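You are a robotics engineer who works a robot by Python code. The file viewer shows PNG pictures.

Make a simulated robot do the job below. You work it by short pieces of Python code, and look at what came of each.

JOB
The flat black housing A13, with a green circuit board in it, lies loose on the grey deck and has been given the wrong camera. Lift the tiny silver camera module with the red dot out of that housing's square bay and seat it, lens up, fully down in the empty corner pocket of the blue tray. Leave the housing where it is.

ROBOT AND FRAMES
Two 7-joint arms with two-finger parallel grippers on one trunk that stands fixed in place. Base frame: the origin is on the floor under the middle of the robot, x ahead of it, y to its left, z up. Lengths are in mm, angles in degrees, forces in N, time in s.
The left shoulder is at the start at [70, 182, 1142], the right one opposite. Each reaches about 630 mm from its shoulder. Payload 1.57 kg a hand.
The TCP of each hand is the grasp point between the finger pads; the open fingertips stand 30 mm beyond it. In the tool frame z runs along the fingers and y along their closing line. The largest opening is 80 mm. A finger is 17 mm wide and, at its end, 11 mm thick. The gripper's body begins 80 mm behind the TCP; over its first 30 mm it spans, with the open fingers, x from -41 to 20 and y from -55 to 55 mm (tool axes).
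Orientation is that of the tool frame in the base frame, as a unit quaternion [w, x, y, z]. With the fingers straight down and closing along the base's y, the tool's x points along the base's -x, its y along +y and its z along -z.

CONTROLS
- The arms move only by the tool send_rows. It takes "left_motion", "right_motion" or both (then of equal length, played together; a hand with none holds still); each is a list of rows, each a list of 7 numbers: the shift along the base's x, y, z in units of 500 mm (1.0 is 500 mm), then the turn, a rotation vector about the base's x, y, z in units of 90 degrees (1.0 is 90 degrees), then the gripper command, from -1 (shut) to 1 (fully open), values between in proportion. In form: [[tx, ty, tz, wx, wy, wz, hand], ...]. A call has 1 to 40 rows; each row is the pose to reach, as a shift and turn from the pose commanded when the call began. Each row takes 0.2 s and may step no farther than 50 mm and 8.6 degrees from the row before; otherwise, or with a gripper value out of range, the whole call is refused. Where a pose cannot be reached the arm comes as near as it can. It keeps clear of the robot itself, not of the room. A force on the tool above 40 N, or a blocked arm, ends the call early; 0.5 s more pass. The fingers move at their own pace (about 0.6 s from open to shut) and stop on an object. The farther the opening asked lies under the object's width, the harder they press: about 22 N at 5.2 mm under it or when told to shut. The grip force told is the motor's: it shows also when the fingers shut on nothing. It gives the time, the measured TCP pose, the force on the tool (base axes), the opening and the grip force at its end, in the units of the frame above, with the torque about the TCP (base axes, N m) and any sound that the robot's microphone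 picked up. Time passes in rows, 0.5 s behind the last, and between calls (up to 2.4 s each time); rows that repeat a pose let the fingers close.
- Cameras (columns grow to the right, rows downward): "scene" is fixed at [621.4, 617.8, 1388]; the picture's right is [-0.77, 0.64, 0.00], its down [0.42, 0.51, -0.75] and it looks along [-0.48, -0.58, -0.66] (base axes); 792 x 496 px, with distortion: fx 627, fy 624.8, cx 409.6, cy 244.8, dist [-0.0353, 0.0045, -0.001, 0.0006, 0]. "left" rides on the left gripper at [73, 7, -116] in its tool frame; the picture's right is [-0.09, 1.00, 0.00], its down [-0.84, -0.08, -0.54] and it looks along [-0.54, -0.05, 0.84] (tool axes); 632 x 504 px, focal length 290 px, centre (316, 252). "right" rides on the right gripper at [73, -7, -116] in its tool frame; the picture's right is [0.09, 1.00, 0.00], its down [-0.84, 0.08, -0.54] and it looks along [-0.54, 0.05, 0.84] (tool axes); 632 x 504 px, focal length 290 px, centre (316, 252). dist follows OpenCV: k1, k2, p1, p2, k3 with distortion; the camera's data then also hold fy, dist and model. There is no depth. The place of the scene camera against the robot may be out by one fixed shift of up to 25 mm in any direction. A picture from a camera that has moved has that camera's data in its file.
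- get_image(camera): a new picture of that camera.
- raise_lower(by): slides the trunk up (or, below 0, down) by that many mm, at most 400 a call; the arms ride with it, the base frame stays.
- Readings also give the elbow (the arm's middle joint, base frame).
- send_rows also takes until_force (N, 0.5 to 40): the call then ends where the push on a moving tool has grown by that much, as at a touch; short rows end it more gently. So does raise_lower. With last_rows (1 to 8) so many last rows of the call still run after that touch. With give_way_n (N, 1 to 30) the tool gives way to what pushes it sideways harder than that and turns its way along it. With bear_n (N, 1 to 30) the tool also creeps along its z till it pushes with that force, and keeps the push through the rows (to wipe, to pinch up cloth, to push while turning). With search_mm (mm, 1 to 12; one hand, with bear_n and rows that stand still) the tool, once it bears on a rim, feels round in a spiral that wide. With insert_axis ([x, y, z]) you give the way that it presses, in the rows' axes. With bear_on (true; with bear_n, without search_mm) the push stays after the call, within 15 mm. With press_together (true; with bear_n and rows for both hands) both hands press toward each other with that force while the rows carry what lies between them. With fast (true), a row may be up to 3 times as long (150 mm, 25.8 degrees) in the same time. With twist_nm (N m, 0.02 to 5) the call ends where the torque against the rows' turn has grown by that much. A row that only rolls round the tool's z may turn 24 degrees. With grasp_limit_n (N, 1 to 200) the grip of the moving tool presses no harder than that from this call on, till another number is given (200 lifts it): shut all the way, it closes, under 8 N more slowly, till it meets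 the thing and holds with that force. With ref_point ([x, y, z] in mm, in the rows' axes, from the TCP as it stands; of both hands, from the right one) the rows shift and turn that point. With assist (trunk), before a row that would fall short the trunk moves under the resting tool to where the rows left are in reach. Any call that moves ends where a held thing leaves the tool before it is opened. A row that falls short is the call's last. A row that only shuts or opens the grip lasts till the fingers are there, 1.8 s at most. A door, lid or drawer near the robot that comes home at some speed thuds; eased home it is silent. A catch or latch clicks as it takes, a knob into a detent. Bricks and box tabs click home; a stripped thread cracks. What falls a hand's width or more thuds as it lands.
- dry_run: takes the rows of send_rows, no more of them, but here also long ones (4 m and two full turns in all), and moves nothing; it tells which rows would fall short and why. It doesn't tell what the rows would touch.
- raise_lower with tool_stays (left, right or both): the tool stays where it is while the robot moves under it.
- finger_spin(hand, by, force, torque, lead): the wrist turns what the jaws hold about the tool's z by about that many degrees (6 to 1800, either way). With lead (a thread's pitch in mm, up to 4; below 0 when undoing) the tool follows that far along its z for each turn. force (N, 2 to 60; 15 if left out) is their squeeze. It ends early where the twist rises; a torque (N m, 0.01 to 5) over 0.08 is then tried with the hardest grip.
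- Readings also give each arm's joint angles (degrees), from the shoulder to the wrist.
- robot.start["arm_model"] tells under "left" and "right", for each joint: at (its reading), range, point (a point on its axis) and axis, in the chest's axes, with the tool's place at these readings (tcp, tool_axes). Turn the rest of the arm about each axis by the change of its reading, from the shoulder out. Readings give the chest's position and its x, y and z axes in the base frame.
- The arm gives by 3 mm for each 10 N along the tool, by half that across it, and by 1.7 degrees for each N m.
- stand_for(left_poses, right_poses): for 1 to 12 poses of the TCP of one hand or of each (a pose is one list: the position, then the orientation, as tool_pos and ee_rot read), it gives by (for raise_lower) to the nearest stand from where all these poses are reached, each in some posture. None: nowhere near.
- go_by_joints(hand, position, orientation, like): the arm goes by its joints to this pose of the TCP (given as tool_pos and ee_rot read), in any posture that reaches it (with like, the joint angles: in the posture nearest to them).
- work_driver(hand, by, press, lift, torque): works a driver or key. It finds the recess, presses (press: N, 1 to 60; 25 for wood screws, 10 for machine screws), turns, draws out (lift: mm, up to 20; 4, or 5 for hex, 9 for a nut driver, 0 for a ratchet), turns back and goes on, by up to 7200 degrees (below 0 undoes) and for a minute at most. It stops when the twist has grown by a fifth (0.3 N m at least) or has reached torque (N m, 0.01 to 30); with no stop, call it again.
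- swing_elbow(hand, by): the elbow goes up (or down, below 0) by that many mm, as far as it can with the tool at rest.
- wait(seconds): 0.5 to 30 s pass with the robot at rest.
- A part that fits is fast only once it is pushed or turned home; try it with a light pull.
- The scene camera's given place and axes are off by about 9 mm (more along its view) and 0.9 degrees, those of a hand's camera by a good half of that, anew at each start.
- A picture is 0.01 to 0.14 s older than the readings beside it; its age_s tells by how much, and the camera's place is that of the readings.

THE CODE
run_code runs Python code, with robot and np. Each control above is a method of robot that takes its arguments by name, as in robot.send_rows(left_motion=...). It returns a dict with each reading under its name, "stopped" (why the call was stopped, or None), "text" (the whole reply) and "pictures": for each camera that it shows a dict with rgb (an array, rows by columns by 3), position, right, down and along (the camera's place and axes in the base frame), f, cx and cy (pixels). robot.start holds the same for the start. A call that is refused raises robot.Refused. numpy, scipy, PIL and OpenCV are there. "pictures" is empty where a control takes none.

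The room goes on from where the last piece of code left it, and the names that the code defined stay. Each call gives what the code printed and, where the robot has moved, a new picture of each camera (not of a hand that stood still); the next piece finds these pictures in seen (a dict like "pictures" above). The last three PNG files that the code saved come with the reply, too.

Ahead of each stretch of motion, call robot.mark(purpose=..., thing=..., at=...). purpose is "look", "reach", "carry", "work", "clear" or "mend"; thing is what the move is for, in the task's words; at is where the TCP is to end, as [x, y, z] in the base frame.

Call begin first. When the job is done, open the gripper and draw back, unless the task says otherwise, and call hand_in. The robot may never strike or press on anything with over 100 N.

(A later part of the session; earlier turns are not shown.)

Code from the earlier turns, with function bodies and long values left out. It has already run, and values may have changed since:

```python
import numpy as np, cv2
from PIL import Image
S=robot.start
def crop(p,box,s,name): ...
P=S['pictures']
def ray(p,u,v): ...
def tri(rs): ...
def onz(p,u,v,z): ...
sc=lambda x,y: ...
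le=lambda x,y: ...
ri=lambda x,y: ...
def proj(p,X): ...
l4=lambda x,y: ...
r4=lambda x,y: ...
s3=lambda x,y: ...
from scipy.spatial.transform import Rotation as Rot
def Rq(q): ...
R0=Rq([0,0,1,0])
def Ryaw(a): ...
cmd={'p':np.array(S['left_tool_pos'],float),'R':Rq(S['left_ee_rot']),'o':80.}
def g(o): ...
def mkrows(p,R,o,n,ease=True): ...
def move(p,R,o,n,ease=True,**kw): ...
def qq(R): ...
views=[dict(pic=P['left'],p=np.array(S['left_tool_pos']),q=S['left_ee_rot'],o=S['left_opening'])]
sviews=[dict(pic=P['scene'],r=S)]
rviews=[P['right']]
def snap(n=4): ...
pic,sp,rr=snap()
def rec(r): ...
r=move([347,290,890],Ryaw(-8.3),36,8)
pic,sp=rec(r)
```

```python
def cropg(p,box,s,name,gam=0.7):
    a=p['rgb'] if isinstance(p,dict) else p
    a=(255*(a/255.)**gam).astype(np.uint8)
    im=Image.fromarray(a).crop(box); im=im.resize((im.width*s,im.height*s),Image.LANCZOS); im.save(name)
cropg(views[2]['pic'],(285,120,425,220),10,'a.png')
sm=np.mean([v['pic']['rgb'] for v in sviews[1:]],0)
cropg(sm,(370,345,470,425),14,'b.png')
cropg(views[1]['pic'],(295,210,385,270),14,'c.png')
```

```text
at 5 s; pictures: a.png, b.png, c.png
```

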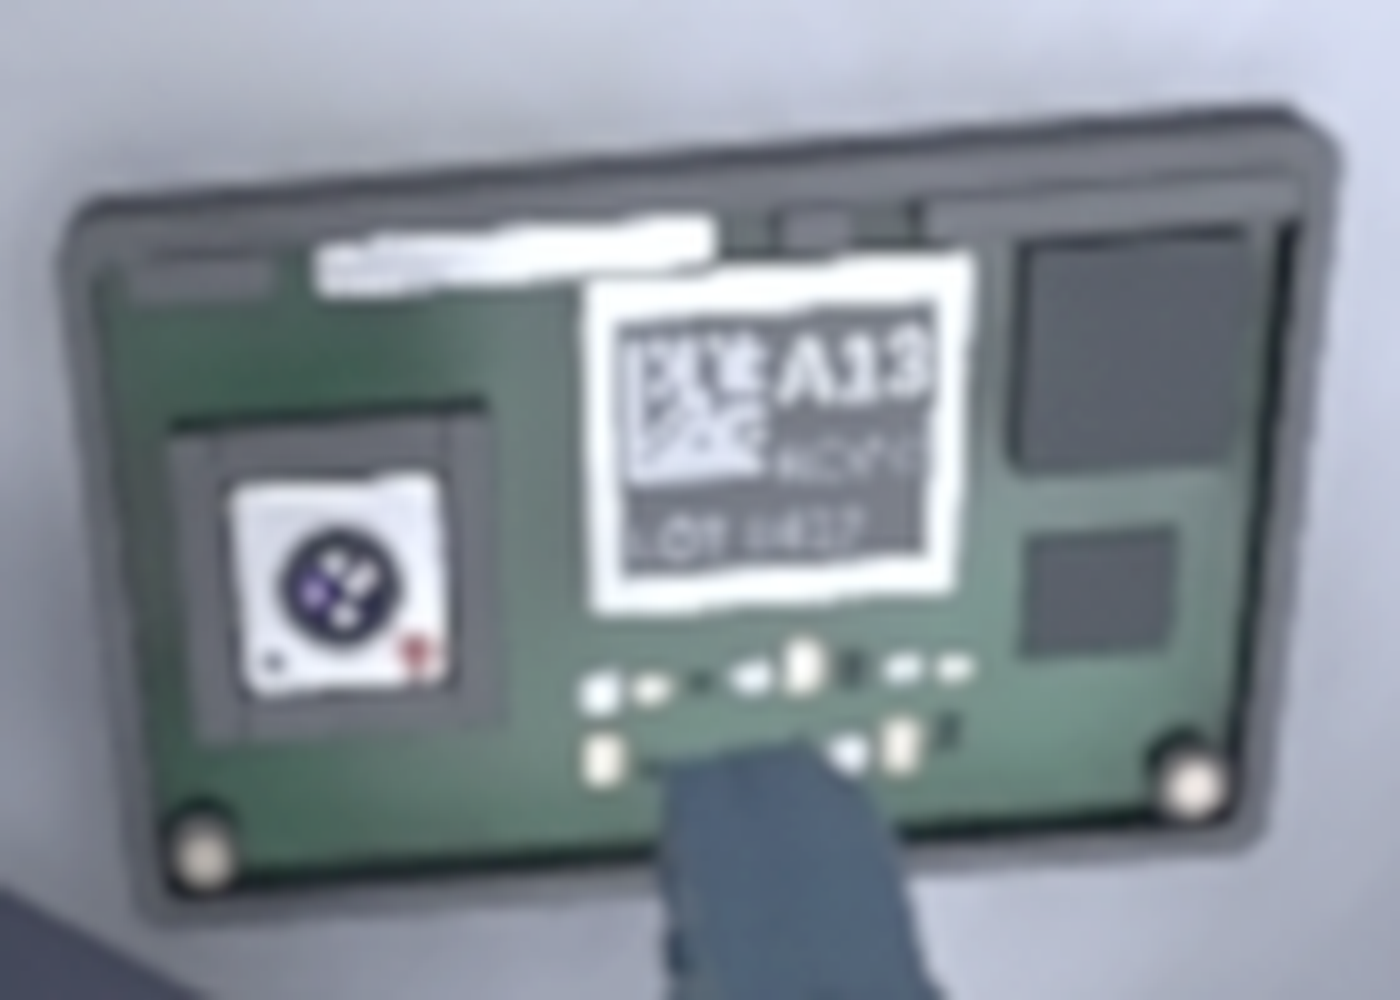

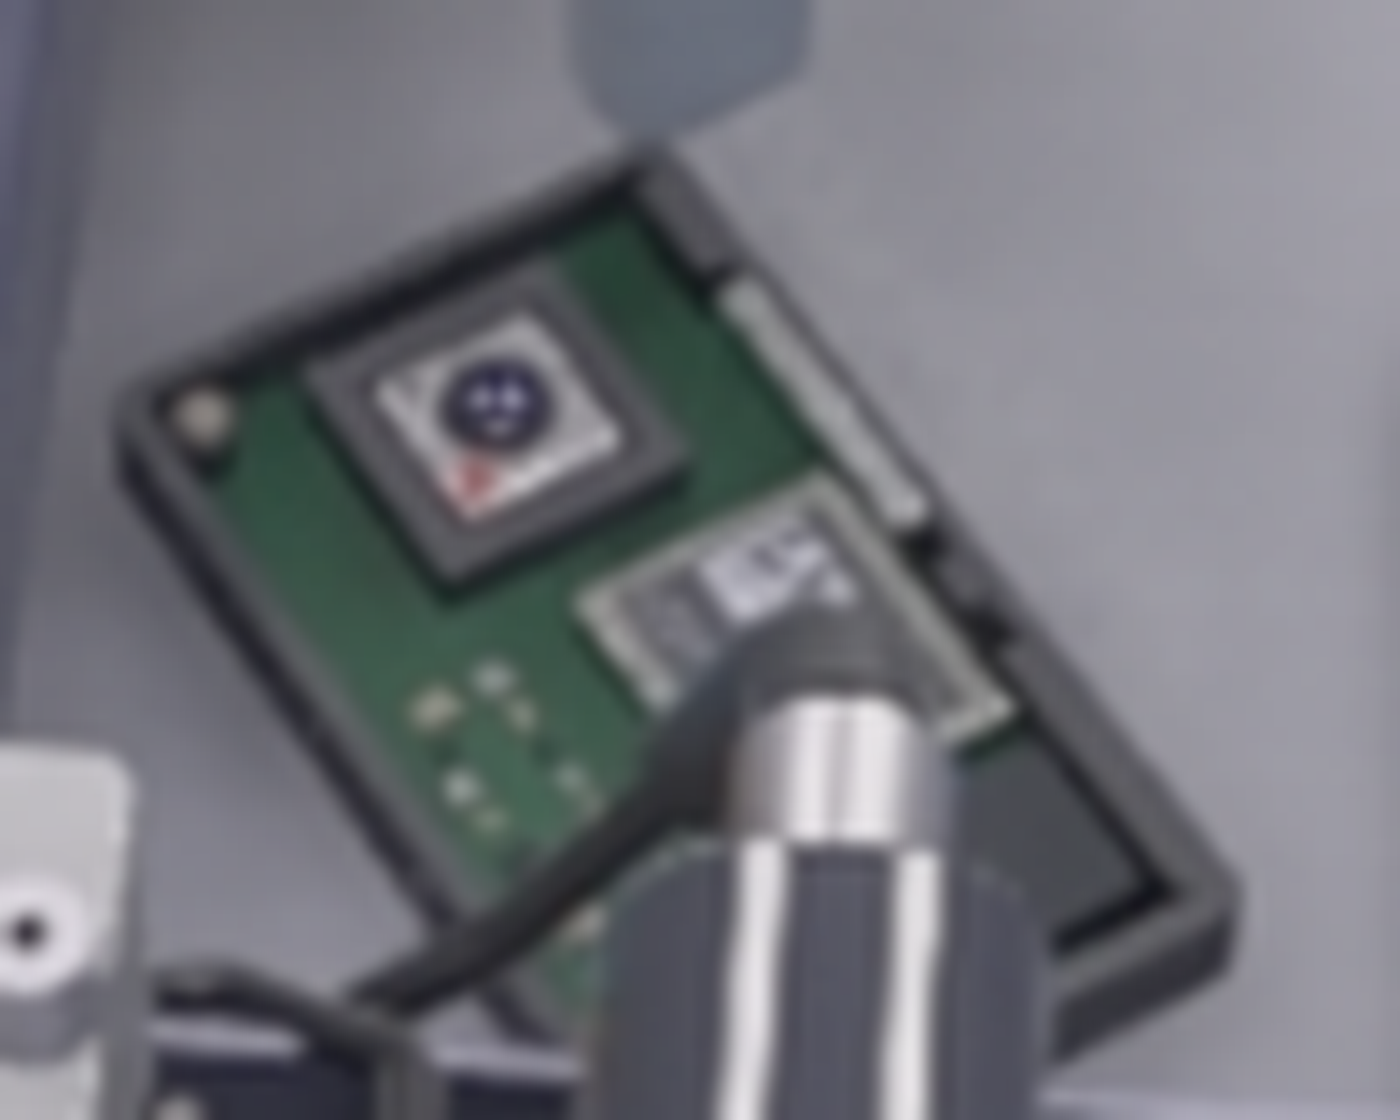

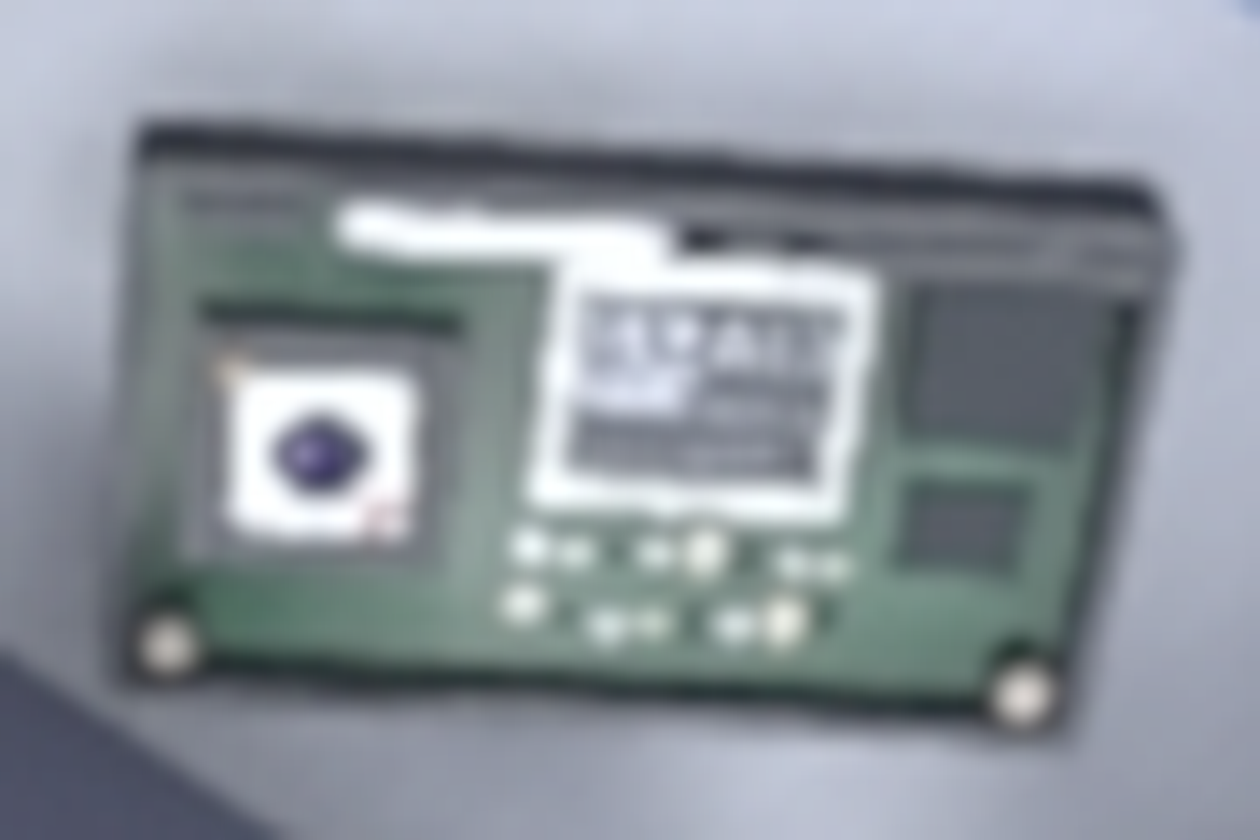

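```python
cropg(views[2]['pic'],(350,0,570,140),6,'a.png',1)
cropg(views[1]['pic'],(345,35,540,225),6,'b.png',1)
cropg(sm,(465,355,630,440),8,'c.png',1)
```

```text
at 5 s; pictures: a.png, b.png, c.png
```

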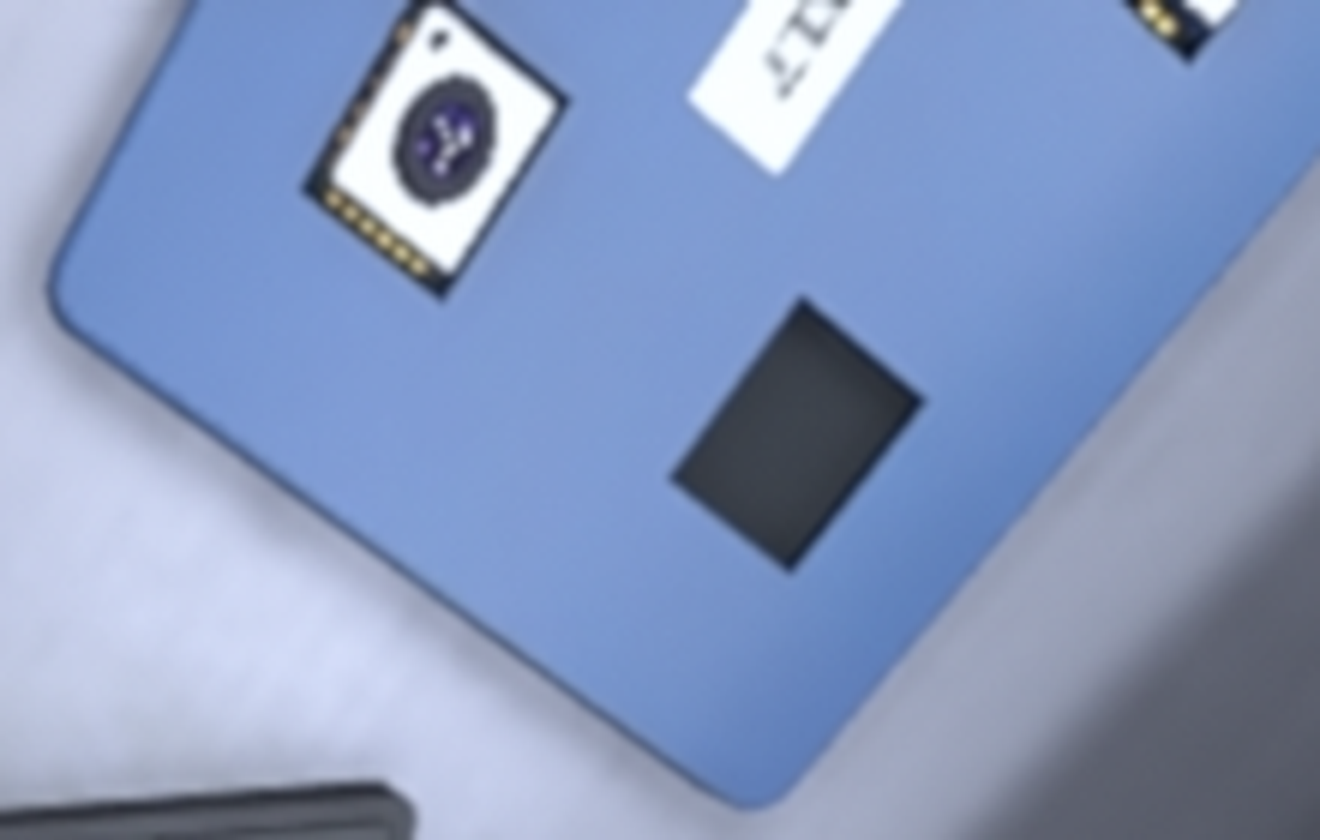

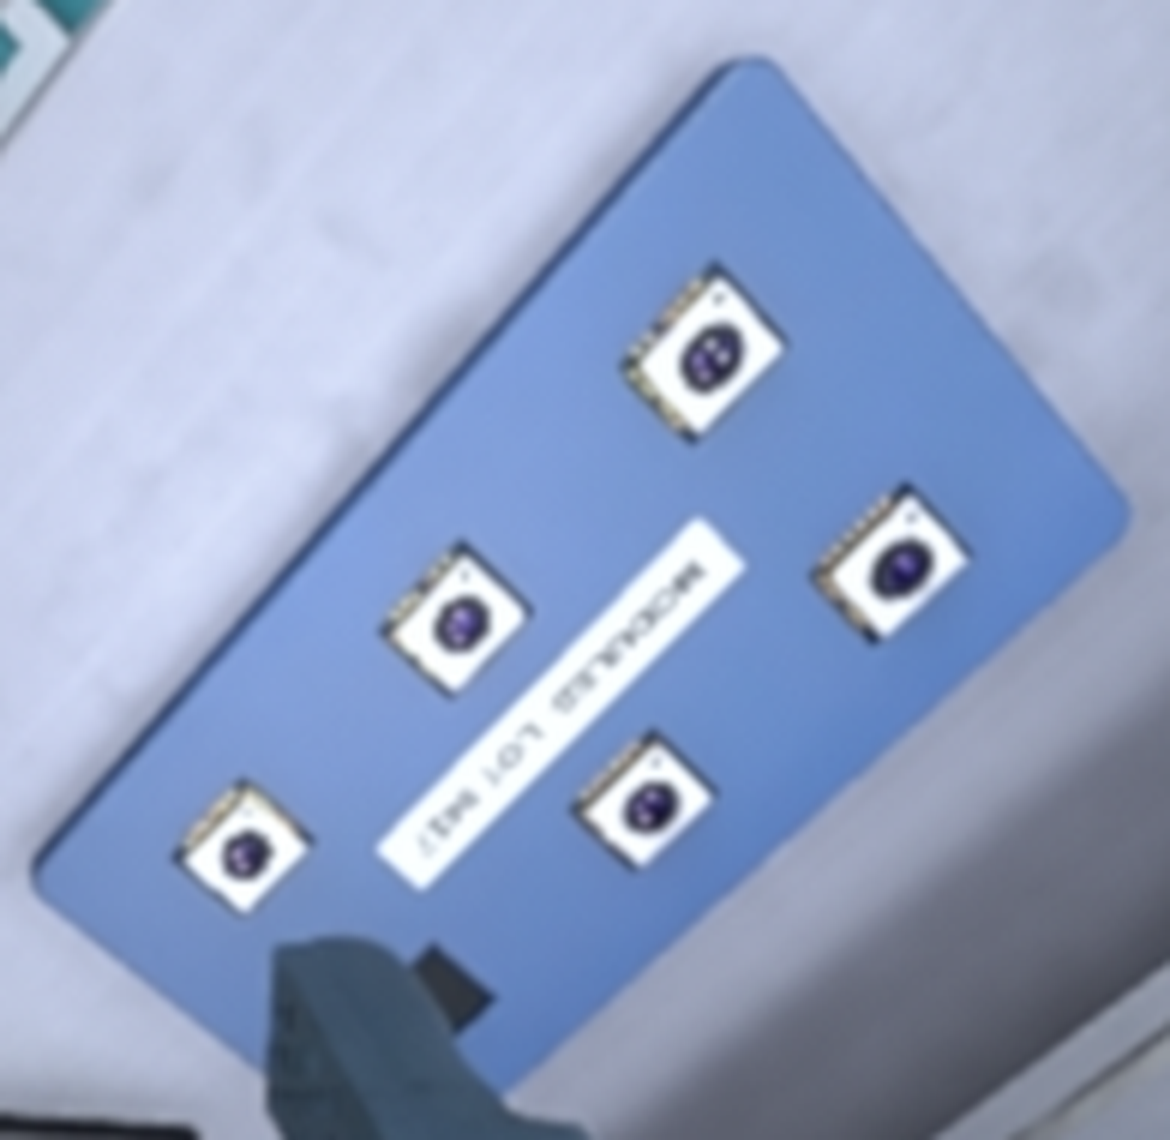

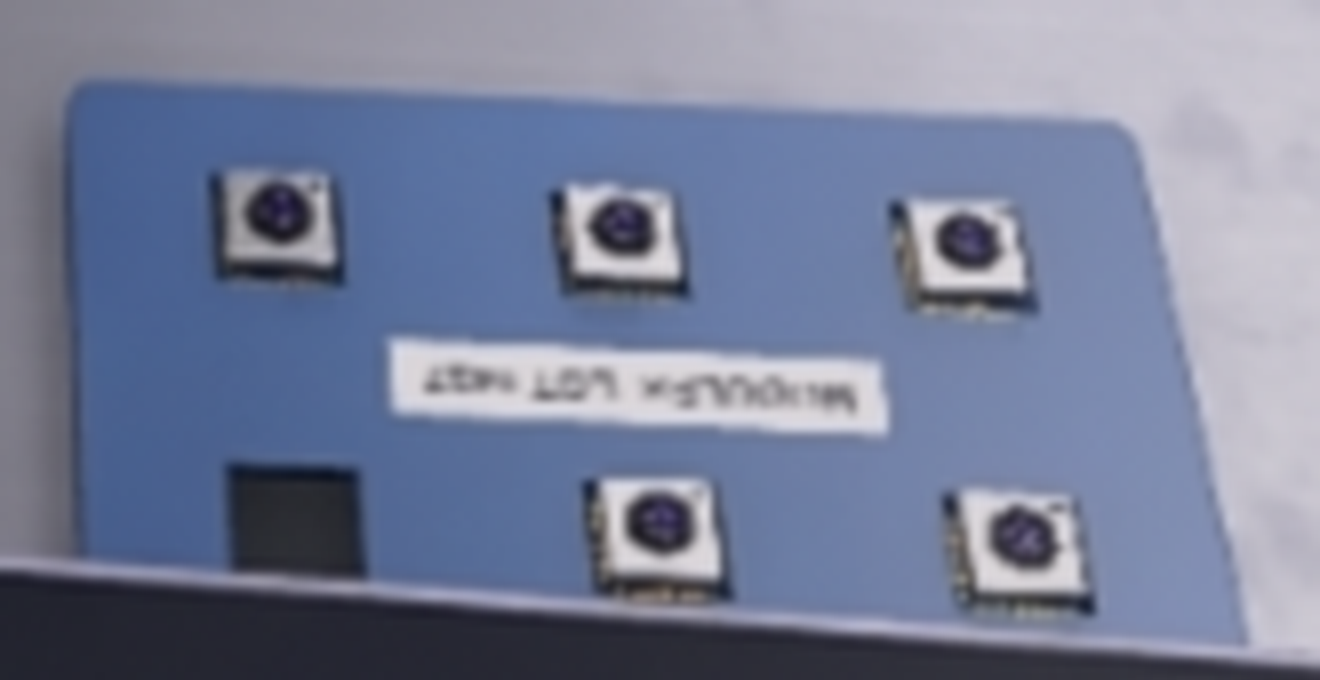

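```python
rs=[robot.get_image(camera='right')['pictures']['right'] for i in range(6)]
rviews[1]=dict(rs[-1]); rviews[1]['rgb']=np.mean([x['rgb'] for x in rs],0)
cropg(rviews[1],(515,155,630,235),12,'a.png')
cropg(views[0]['pic'],(300,178,372,230),18,'b.png')
cropg(views[2]['pic'],(230,185,410,300),8,'c.png')
```

```text
at 5 s; pictures: a.png, b.png, c.png
```

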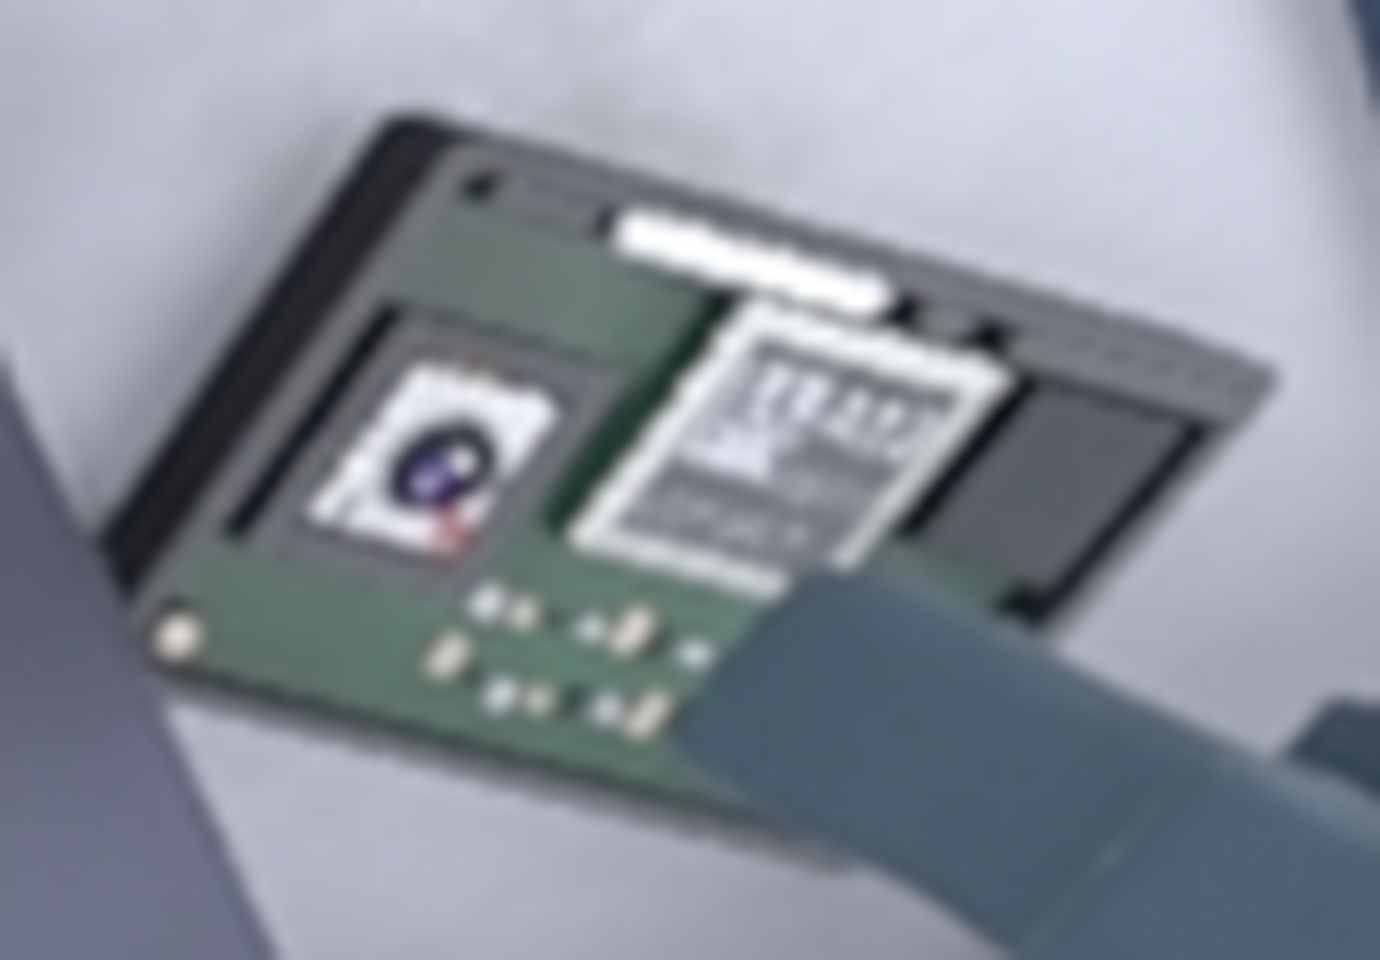

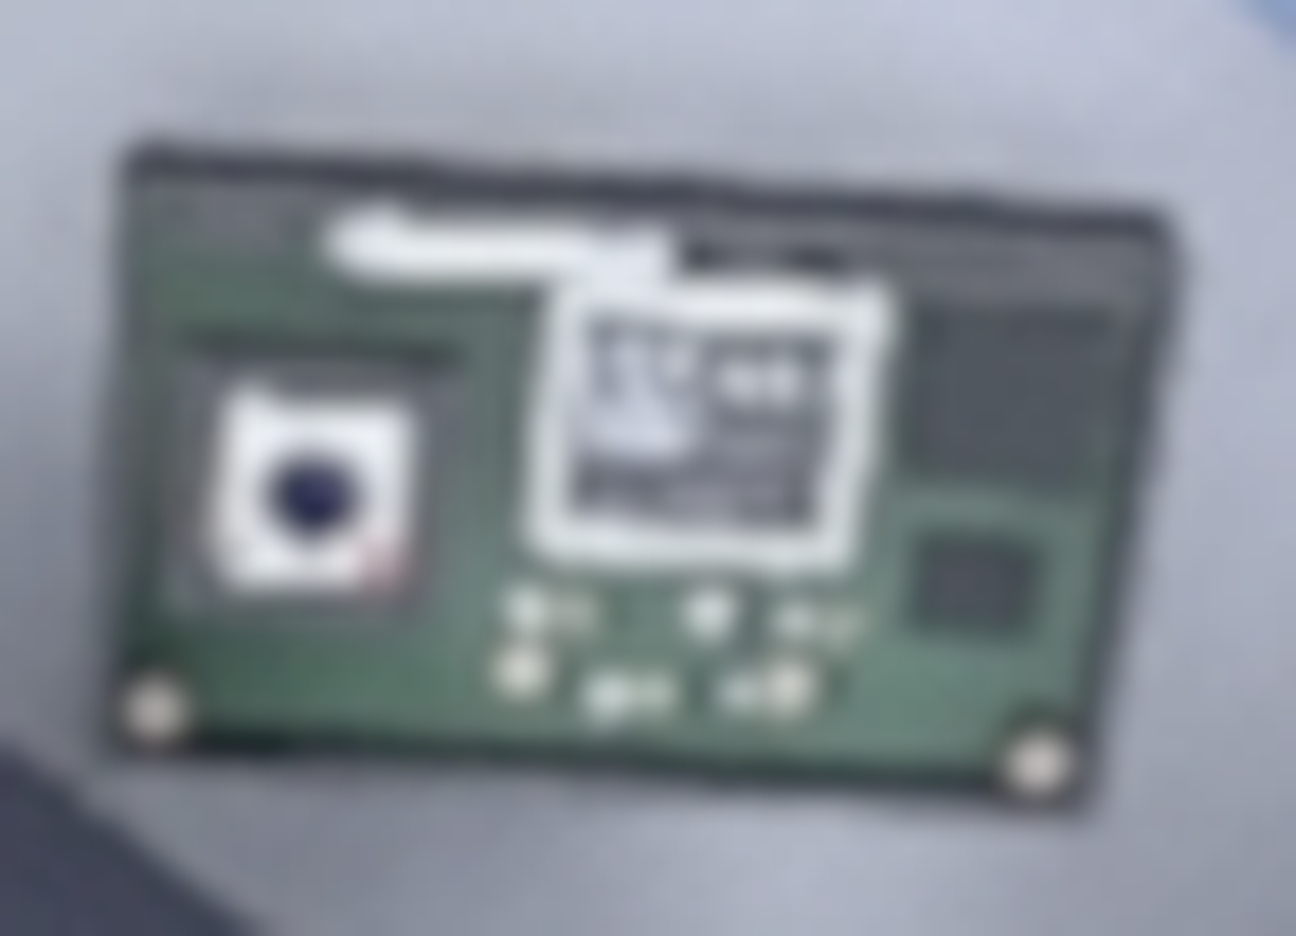

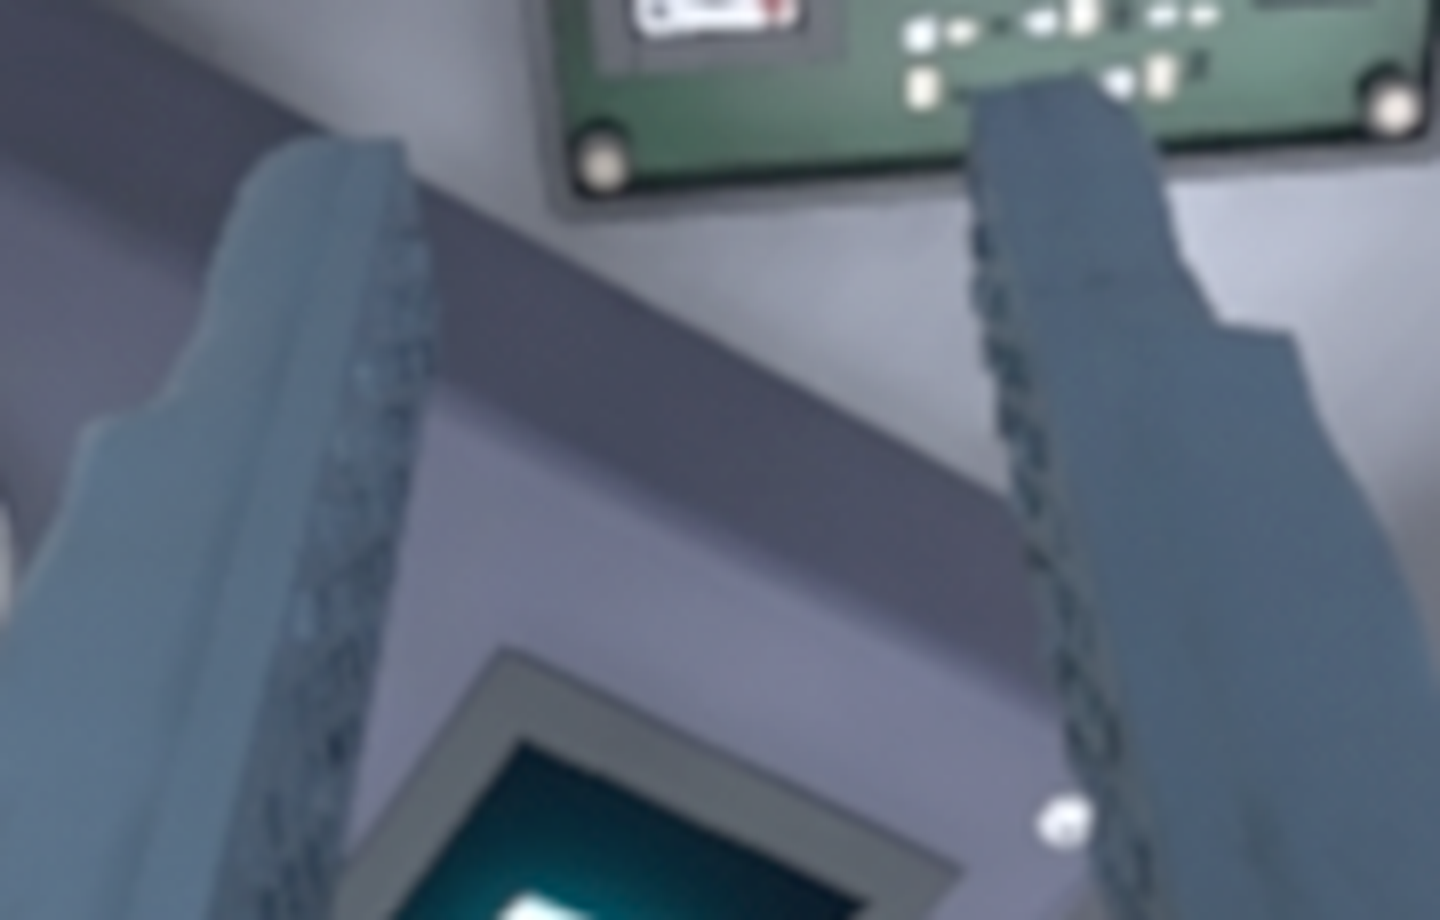

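```python
from scipy.optimize import least_squares
T={'L2a':('L2',285,120,10),'L2t':('L2',350,0,6),'L2f':('L2',230,185,8),'L2':('L2',0,0,1),'SCh':('SC',370,345,14),'SCt':('SC',465,355,8),'s3':('SC',240,280,3),
'L1h':('L1',295,210,14),'L1t':('L1',345,35,6),'L1':('L1',0,0,1),'L0h':('L0',300,178,18),'L0t':('L0',290,30,5),'l4':('L0',220,150,4),'L0':('L0',0,0,1),'R1h':('R1',515,155,12),'R1':('R1',0,0,1),'R0':('R0',460,60,6),'r4':('R0',400,110,4),'SC':('SC',0,0,1)}
OBS={}
def add(name,**kw):
    for k,(x,y) in kw.items():
        c,x0,y0,s=T[k]; OBS.setdefault(name,{})[c]=np.array([x0+x/s,y0+y/s])
add('lens',L2a=(341,587),SCh=(497,403),L1h=(321,455),L0h=(314,494),R1h=(441,470),R0=(231,632))
add('red',L2a=(415,653),SCh=(474,482),L1h=(380,519),L0h=(378,565),R1h=(452,530))
add('sdot',L2a=(274,661),SCh=(408,387),R1h=(352,503))
add('screw1',L2a=(203,858),SCh=(205,415),L1h=(168,648),L0h=(156,712),R1h=(177,636),R0=(135,701))
add('screw2',L2a=(1193,786),L1h=(1022,694),L0h=(1038,765),R0=(408,776))
add('capA',L2a=(604,760),SCh=(432,706),L1h=(523,604),L0h=(522,672),R1h=(448,657))
add('capB',L2a=(600,693),SCh=(492,680),L1h=(530,547),R1h=(486,603))
add('bayTL',L2a=(168,440),SCh=(545,255),R1h=(402,314))
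add('bayTR',L2a=(492,417),SCh=(692,450),R1h=(632,372))
add('bayBR',L2a=(503,722),SCh=(447,582))
add('bayBL',L2a=(199,745),SCh=(303,372),R1h=(240,545))
add('modBR',L2a=(448,682),SCh=(468,515))
add('modBL',L2a=(249,696),SCh=(375,380))
add('shTL',L2a=(583,283),SCh=(822,472),R1h=(742,297))
add('shTR',L2a=(975,255),SCh=(1018,714),R1h=(1022,370))
add('shBL',L2a=(592,614),SCh=(574,602),R1h=(566,542))
add('rimBL',L2a=(140,930),SCh=(102,398))
add('rimTL',L2a=(55,228),SCh=(660,130),R1h=(462,132))
add('rimTR',L2a=(1345,122),SCh=(1252,898),R1h=(1288,372))
add('la',SCt=(388,339),L1t=(374,852),L2t=(686,97),L0t=(483,602))
add('lb',SCt=(882,361),L1t=(701,515),L0t=(681,379))
add('lc',SCt=(889,436),L1t=(748,565),L0t=(713,412))
add('ld',SCt=(393,413),L1t=(421,893),L2t=(777,179),L0t=(515,631))
add('p0',SCt=(225,463),L2t=(668,478),L0t=(480,713),R0=(730,487))
add('p1',SCt=(359,468),L2t=(802,294),L0t=(526,665),R0=(815,437),L1t=(434,943))
add('p2',L2t=(927,401),L0t=(567,704),R0=(835,495),L1t=(497,997))
add('p3',L2t=(791,575),L0t=(522,751),R0=(752,550))
add('m1',SCt=(279,212),L2t=(445,141),L1t=(246,854),L0t=(400,602),R0=(737,320))
add('m1dot',SCt=(315,186),L2t=(438,41),L1t=(248,811))
add('m2',SCt=(622,227),L1t=(461,623),L0t=(532,451),R0=(992,150))
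add('m3',SCt=(969,240),L1t=(712,357),L0t=(679,278))
add('m5',SCt=(661,523),L1t=(653,806),L0t=(658,571))
add('m6',SCt=(1024,537),L1t=(902,569),L0t=(807,413))
add('m6dot',SCt=(1057,509),L1t=(912,517))
add('psn',s3=(402,59),l4=(120,216),r4=(208,145),L2=(170.5,191.5),R1=(499,173.5))
add('psf',l4=(450,448),r4=(390,474),L2f=(1065,823),L1=(336.5,311.5),R1=(546.5,273))
add('blockA',s3=(262,384),l4=(636,772),r4=(656,818))
add('blockB',s3=(396,396),l4=(720,712),r4=(786,765))
# finger corners: (camera, view index, sx, sy, pixel)
FO=[('L0',0,1,1,(391,193.4)),('L0',0,1,-1,(242,205.6)),('L0',0,-1,1,(389.6,218.6)),
('L2',2,1,1,(230+972/8,185+93/8)),('L2',2,1,-1,(230+403/8,185+140/8)),
('SC',2,-1,-1,(330+252/4,230+387/4)),('SC',2,1,-1,(330+298/4,230+372/4)),
('SC',0,-1,-1,(440+172/6,20+703/6)),('SC',0,1,-1,(440+238/6,20+672/6))]
def camR(p): return np.stack([p['right'],p['down'],p['along']],1)
Rtc=Rot.from_matrix(np.mean([Rq(v['q']).inv().as_matrix()@camR(v['pic']) for v in views],0))
print([Rq(v['q']).inv().apply(v['pic']['position']-v['p']) for v in views], Rtc.as_matrix().T)
ttc=np.array([73,6.6,-116.5])
def mkcam(base,pos,R):
    M=R.as_matrix(); d=dict(base); d.update(position=pos,right=M[:,0],down=M[:,1],along=M[:,2]); return d
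rv=lambda a:Rot.from_rotvec(a,degrees=True)
def unpack(x):
    n=len(views); C={}; poses=[]
    he=x[:6]; i=6
    for k,v in enumerate(views):
        p=v['p']+x[i:i+3]; R=rv(x[i+3:i+6])*Rq(v['q']); o=v['o']+x[i+6]; i+=7; poses.append((p,R,o))
        C['L%d'%k]=mkcam(v['pic'],p+R.apply(ttc+he[:3]),R*rv(he[3:])*Rtc)
    for nm,b in (('SC',P['scene']),('R0',rviews[0]),('R1',rviews[1])):
        C[nm]=mkcam(b,b['position']+x[i:i+3],rv(x[i+3:i+6])*Rot.from_matrix(camR(b))); i+=6
    fg=x[i:i+3]; i+=3
    return C,poses,fg,x[i:].reshape(-1,3)
LEVEL=[['la','lb','lc','ld','p0','p1','p2','p3'],['m1','m2','m3','m5','m6'],['screw1','screw2'],['bayTL','bayTR','bayBR','bayBL'],['rimBL','rimTL','rimTR']]
def BA(show=True):
    global C,poses,fg,X,sol
    names=list(OBS); n=len(views); npar=6+7*n+18+3
    C,_,_,_=unpack(np.zeros(npar))
    X0=np.array([tri([ray(C[c],*u) for c,u in OBS[k].items()])[0] for k in names])
    def res(x):
        C,poses,fg,Xs=unpack(x); r=[]; D=dict(zip(names,Xs))
        for k in names:
            for c,u in OBS[k].items(): r+=list((proj(C[c],D[k])-u)/0.35)
        for c,k,sx,sy,u in FO:
            p,R,o=poses[k]; r+=list((proj(C[c],p+R.apply([sx*(8+fg[0]),sy*(o/2+fg[1]),30+fg[2]]))-u)/(0.5 if sx>0 or c=='SC' else 1))
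        for G in LEVEL:
            z=np.array([D[k][2] for k in G if k in D]); r+=list((z-z.mean())/0.15)
        r+=list(x[:3]/3)+list(x[3:6]/0.35); i=6
        for k in range(n): r+=list(x[i:i+3]/0.8)+list(x[i+3:i+6]/0.12)+[x[i+6]/0.2]; i+=7
        r+=list(x[i:i+3]/15)+list(x[i+3:i+6]/0.6); i+=6
        r+=list(x[i:i+3]/3)+list(x[i+3:i+6]/0.35)+list((x[i:i+3]-x[i+6:i+9])/1.1)+list((x[i+3:i+6]-x[i+9:i+12])/0.15)
        r+=list(fg/[1,0.5,0.5])
        return np.array(r)
    sol=least_squares(res,np.r_[np.zeros(npar),X0.ravel()],loss='soft_l1',f_scale=1.5)
    C,poses,fg,Xs=unpack(sol.x); X=dict(zip(names,Xs))
    if show:
        print('cost',sol.cost,len(sol.fun),'he',sol.x[:6],'fg',fg)
        for k in range(n): print(k,sol.x[6+7*k:13+7*k],poses[k][0],'vs cmd',poses[k][0]-views[k]['cp'],(poses[k][1]*R0.inv()).as_rotvec(degrees=True))
        print(sol.x[6+7*n:24+7*n].reshape(3,6))
        for k in names: print(k,X[k],{c:round(float(np.linalg.norm(proj(C[c],X[k])-u)),1) for c,u in OBS[k].items()})
        for c,k,sx,sy,u in FO:
            p,R,o=poses[k]; print(c,k,sx,sy,proj(C[c],p+R.apply([sx*(8+fg[0]),sy*(o/2+fg[1]),30+fg[2]]))-u)
BA()
```

```text
[array([  71.7 ,    6.87, -116.91]), array([  72.7 ,    4.56, -118.11]), array([  73.79,    7.29, -116.72])] [[-0.09  1.   -0.  ]
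 [-0.84 -0.08 -0.54]
 [-0.54 -0.05  0.84]]
cost 49.52827918547704 356 he [-1.99 -0.09 -2.28  0.3  -0.63 -0.07] fg [-0.38  0.79 -0.04]
0 [-0.09  0.27  0.35  0.04  0.    0.03  0.04] [ 233.01  300.57 1091.95] vs cmd [-0.09  0.27  0.35] [-0.08  0.    0.03]
1 [ 0.79 -1.22  0.06 -0.07 -0.05  0.02 -0.  ] [232.69 300.38 982.26] vs cmd [-0.41  0.08  0.66] [-0.19 -0.05  0.02]
2 [-0.39  0.33 -0.16 -0.    0.01 -0.07  0.01] [345.11 289.73 890.94] vs cmd [-1.89 -0.27  0.94] [ 0.11 -0.11 -8.09]
[[15.11 23.42  8.64 -0.03  0.2  -0.17]
 [-4.81  4.49 -6.28  0.59 -0.2   0.27]
 [-4.43  3.92 -6.79  0.52 -0.27  0.23]]
lens [349.18 290.56 795.56] {'L2': 0.2, 'SC': 0.2, 'L1': 0.3, 'L0': 0.2, 'R1': 0.4, 'R0': 0.2}
red [355.57 295.2  795.57] {'L2': 0.3, 'SC': 0.2, 'L1': 0.2, 'L0': 0.3, 'R1': 0.3}
sdot [353.68 284.29 795.43] {'L2': 0.1, 'SC': 0.2, 'R1': 0.1}
screw1 [368.55 274.9  794.81] {'L2': 0.1, 'SC': 0.2, 'L1': 0.1, 'L0': 0.2, 'R1': 0.1, 'R0': 0.1}
screw2 [380.56 352.43 794.79] {'L2': 0.1, 'L1': 0.1, 'L0': 0.2, 'R0': 0.1}
capA [370.03 307.47 789.7 ] {'L2': 0.3, 'SC': 0.2, 'L1': 0.1, 'L0': 0.2, 'R1': 0.1}
capB [364.36 308.35 789.32] {'L2': 0.0, 'SC': 0.1, 'L1': 0.2, 'R1': 0.1}
bayTL [335.72 280.41 794.42] {'L2': 0.3, 'SC': 0.2, 'R1': 0.4}
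bayTR [339.29 304.28 794.5 ] {'L2': 0.2, 'SC': 0.3, 'R1': 0.3}
bayBR [363.05 300.61 794.39] {'L2': 0.2, 'SC': 0.5}
bayBL [359.25 276.81 794.44] {'L2': 0.1, 'SC': 0.1, 'R1': 0.2}
modBR [358.35 297.12 795.23] {'L2': 0.2, 'SC': 0.3}
modBL [355.75 281.89 795.84] {'L2': 0.1, 'SC': 0.2}
shTL [331.84 312.29 793.1 ] {'L2': 0.4, 'SC': 0.4, 'R1': 0.3}
shTR [335.8  340.45 794.66] {'L2': 0.6, 'SC': 0.6, 'R1': 0.5}
shBL [356.23 308.82 793.49] {'L2': 0.1, 'SC': 0.1, 'R1': 0.1}
rimBL [373.85 268.1  794.33] {'L2': 0.1, 'SC': 0.1}
rimTL [319.26 276.52 794.36] {'L2': 0.2, 'SC': 0.3, 'R1': 0.1}
rimTR [333.15 366.18 794.32] {'L2': 0.2, 'SC': 0.0, 'R1': 0.2}
la [274.76 393.94 793.98] {'SC': 0.1, 'L1': 0.5, 'L2': 0.2, 'L0': 0.3}
lb [223.33 441.93 793.95] {'SC': 0.1, 'L1': 0.1, 'L0': 0.1}
lc [231.93 450.96 793.94] {'SC': 0.5, 'L1': 0.1, 'L0': 0.2}
ld [283.37 403.   793.97] {'SC': 0.1, 'L1': 0.4, 'L2': 0.2, 'L0': 0.4}
p0 [307.02 393.61 793.9 ] {'SC': 0.2, 'L2': 0.2, 'L0': 0.5, 'R0': 0.5}
p1 [293.67 406.23 793.93] {'SC': 0.1, 'L2': 0.3, 'L0': 0.4, 'R0': 0.4, 'L1': 0.1}
p2 [306.01 419.38 793.93] {'L2': 0.3, 'L0': 0.2, 'R0': 0.4, 'L1': 0.3}
p3 [319.55 406.97 793.94] {'L2': 0.1, 'L0': 0.2, 'R0': 0.1}
m1 [272.66 370.17 797.61] {'SC': 0.1, 'L2': 0.3, 'L1': 0.3, 'L0': 0.4, 'R0': 0.2}
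m1dot [265.04 370.04 796.78] {'SC': 0.1, 'L2': 0.1, 'L1': 0.4}
m2 [236.33 404.03 797.64] {'SC': 0.2, 'L1': 0.4, 'L0': 0.1, 'R0': 0.3}
m3 [199.92 437.79 797.65] {'SC': 0.2, 'L1': 0.1, 'L0': 0.1}
m5 [270.02 440.54 797.61] {'SC': 0.1, 'L1': 0.2, 'L0': 0.3}
m6 [233.7  474.22 797.64] {'SC': 0.2, 'L1': 0.1, 'L0': 0.1}
m6dot [226.05 474.22 797.07] {'SC': 0.0, 'L1': 0.0}
psn [323.35 197.   830.13] {'SC': 0.3, 'L0': 0.4, 'R0': 0.2, 'L2': 0.1, 'R1': 0.2}
psf [433.85 307.44 829.9 ] {'L0': 0.1, 'R0': 0.6, 'L2': 0.1, 'L1': 0.2, 'R1': 0.4}
blockA [494.08 362.94 944.66] {'SC': 0.1, 'L0': 0.3, 'R0': 0.2}
blockB [467.35 390.15 944.79] {'SC': 0.0, 'L0': 0.6, 'R0': 0.4}
L0 0 1 1 [-0.01 -0.08]
L0 0 1 -1 [0.34 0.06]
L0 0 -1 1 [ 0.01 -0.07]
L2 2 1 1 [-0.11 -0.02]
L2 2 1 -1 [ 0.01 -0.  ]
SC 2 -1 -1 [0.   0.37]
SC 2 1 -1 [ 0.05 -1.16]
SC 0 -1 -1 [ 0.03 -0.07]
SC 0 1 -1 [-0.18  0.09]
at 5 s; pictures: none, as the robot has not moved
```

```python
from scipy.ndimage import map_coordinates
from PIL import ImageDraw
IM={'SC':sviews[1]['pic']['rgb'],'R0':rviews[0]['rgb'],'R1':rviews[1]['rgb']}
for k,v in enumerate(views): IM['L%d'%k]=v['pic']['rgb']
def sample(c,W,im=None,cam=None):
    uv=proj(cam or C[c],W.reshape(-1,3)); im=np.asarray(IM[c] if im is None else im,float)
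    return np.stack([map_coordinates(im[...,j],[uv[:,1]-.5,uv[:,0]-.5],order=3,mode='nearest') for j in range(3)],-1).reshape(W.shape)
def grid(c0,yaw,us,vs,z):
    a=np.radians(yaw); eu=np.array([np.cos(a),np.sin(a),0]); ev=np.array([-np.sin(a),np.cos(a),0])
    return np.array([c0[0],c0[1],z])+us[:,None,None]*eu+vs[None,:,None]*ev
d=X['screw2']-X['screw1']; hy=np.degrees(np.arctan2(d[1],d[0]))-90; print('housing yaw',hy)
bc=np.mean([X[k] for k in ('bayTL','bayTR','bayBR','bayBL')],0); print(bc)
def rect(cs,c0,yaw,z,name,h=32,s=7,gam=.6,cols=3):
    t=np.arange(-h,h,1/s)+.5/s; ims=[]
    for c in cs:
        a=np.clip(sample(c,grid(c0,yaw,t,t,z)),0,255); a=(255*(a/255)**gam).astype(np.uint8)
        im=Image.fromarray(a); D=ImageDraw.Draw(im); D.text((3,3),c,fill=(255,255,0))
        for q in range(-h//4*4,h,4):
            for w in range(-h//4*4,h,4): D.point(((q+h)*s,(w+h)*s),fill=(255,0,0))
        ims.append(np.array(im))
    while len(ims)%cols: ims.append(ims[0]*0)
    Image.fromarray(np.vstack([np.hstack(ims[i:i+cols]) for i in range(0,len(ims),cols)])).save(name)
rect(['L0','L1','L2','SC','R0','R1'],bc,hy,794.4,'a.png')
def plot(xs,curves,name,ymax=255):
    W,H=1500,800; im=Image.new('RGB',(W,H),'white'); D=ImageDraw.Draw(im)
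    fx=lambda x:(x-xs[0])/(xs[-1]-xs[0])*W
    for x in range(int(xs[0]),int(xs[-1])+1):
        D.line([(fx(x),0),(fx(x),H)],fill=(170,170,170) if x%5==0 else (230,230,230)); D.text((fx(x)+1,H-12),str(x),fill=0)
    for i,((k,y),col) in enumerate(zip(curves.items(),['red','green','blue','black','orange','magenta','cyan'])):
        D.line([(fx(a),H-b/ymax*H) for a,b in zip(xs,y)],fill=col,width=2); D.text((5,5+12*i),k,fill=col)
    im.save(name)
t=np.arange(-32,32,.1)
plot(t,{c:sample(c,grid(bc,hy,np.arange(-6,6,.3),t,794.4))[...,[0,2]].mean((0,2)) for c in ['L1','L2','SC','R0','R1']},'b.png')
plot(t,{c:sample(c,grid(bc,hy,t,np.arange(-6,6,.3),794.4))[...,[0,2]].mean((1,2)) for c in ['L1','L2','SC','R0','R1']},'c.png')
for c in C:
    d=Rot.from_euler('z',-hy,degrees=True).apply(bc-C[c]['position']); print(c,d[:2]/-d[2])
```

```text
housing yaw -8.806150596823045
[349.33 290.53 794.44]
L0 [0.45 0.03]
L1 [0.61 0.04]
L2 [ 0.35 -0.02]
SC [-0.38 -0.65]
R0 [0.13 0.69]
R1 [0.17 0.94]
at 5 s; pictures: a.png, b.png, c.png
```

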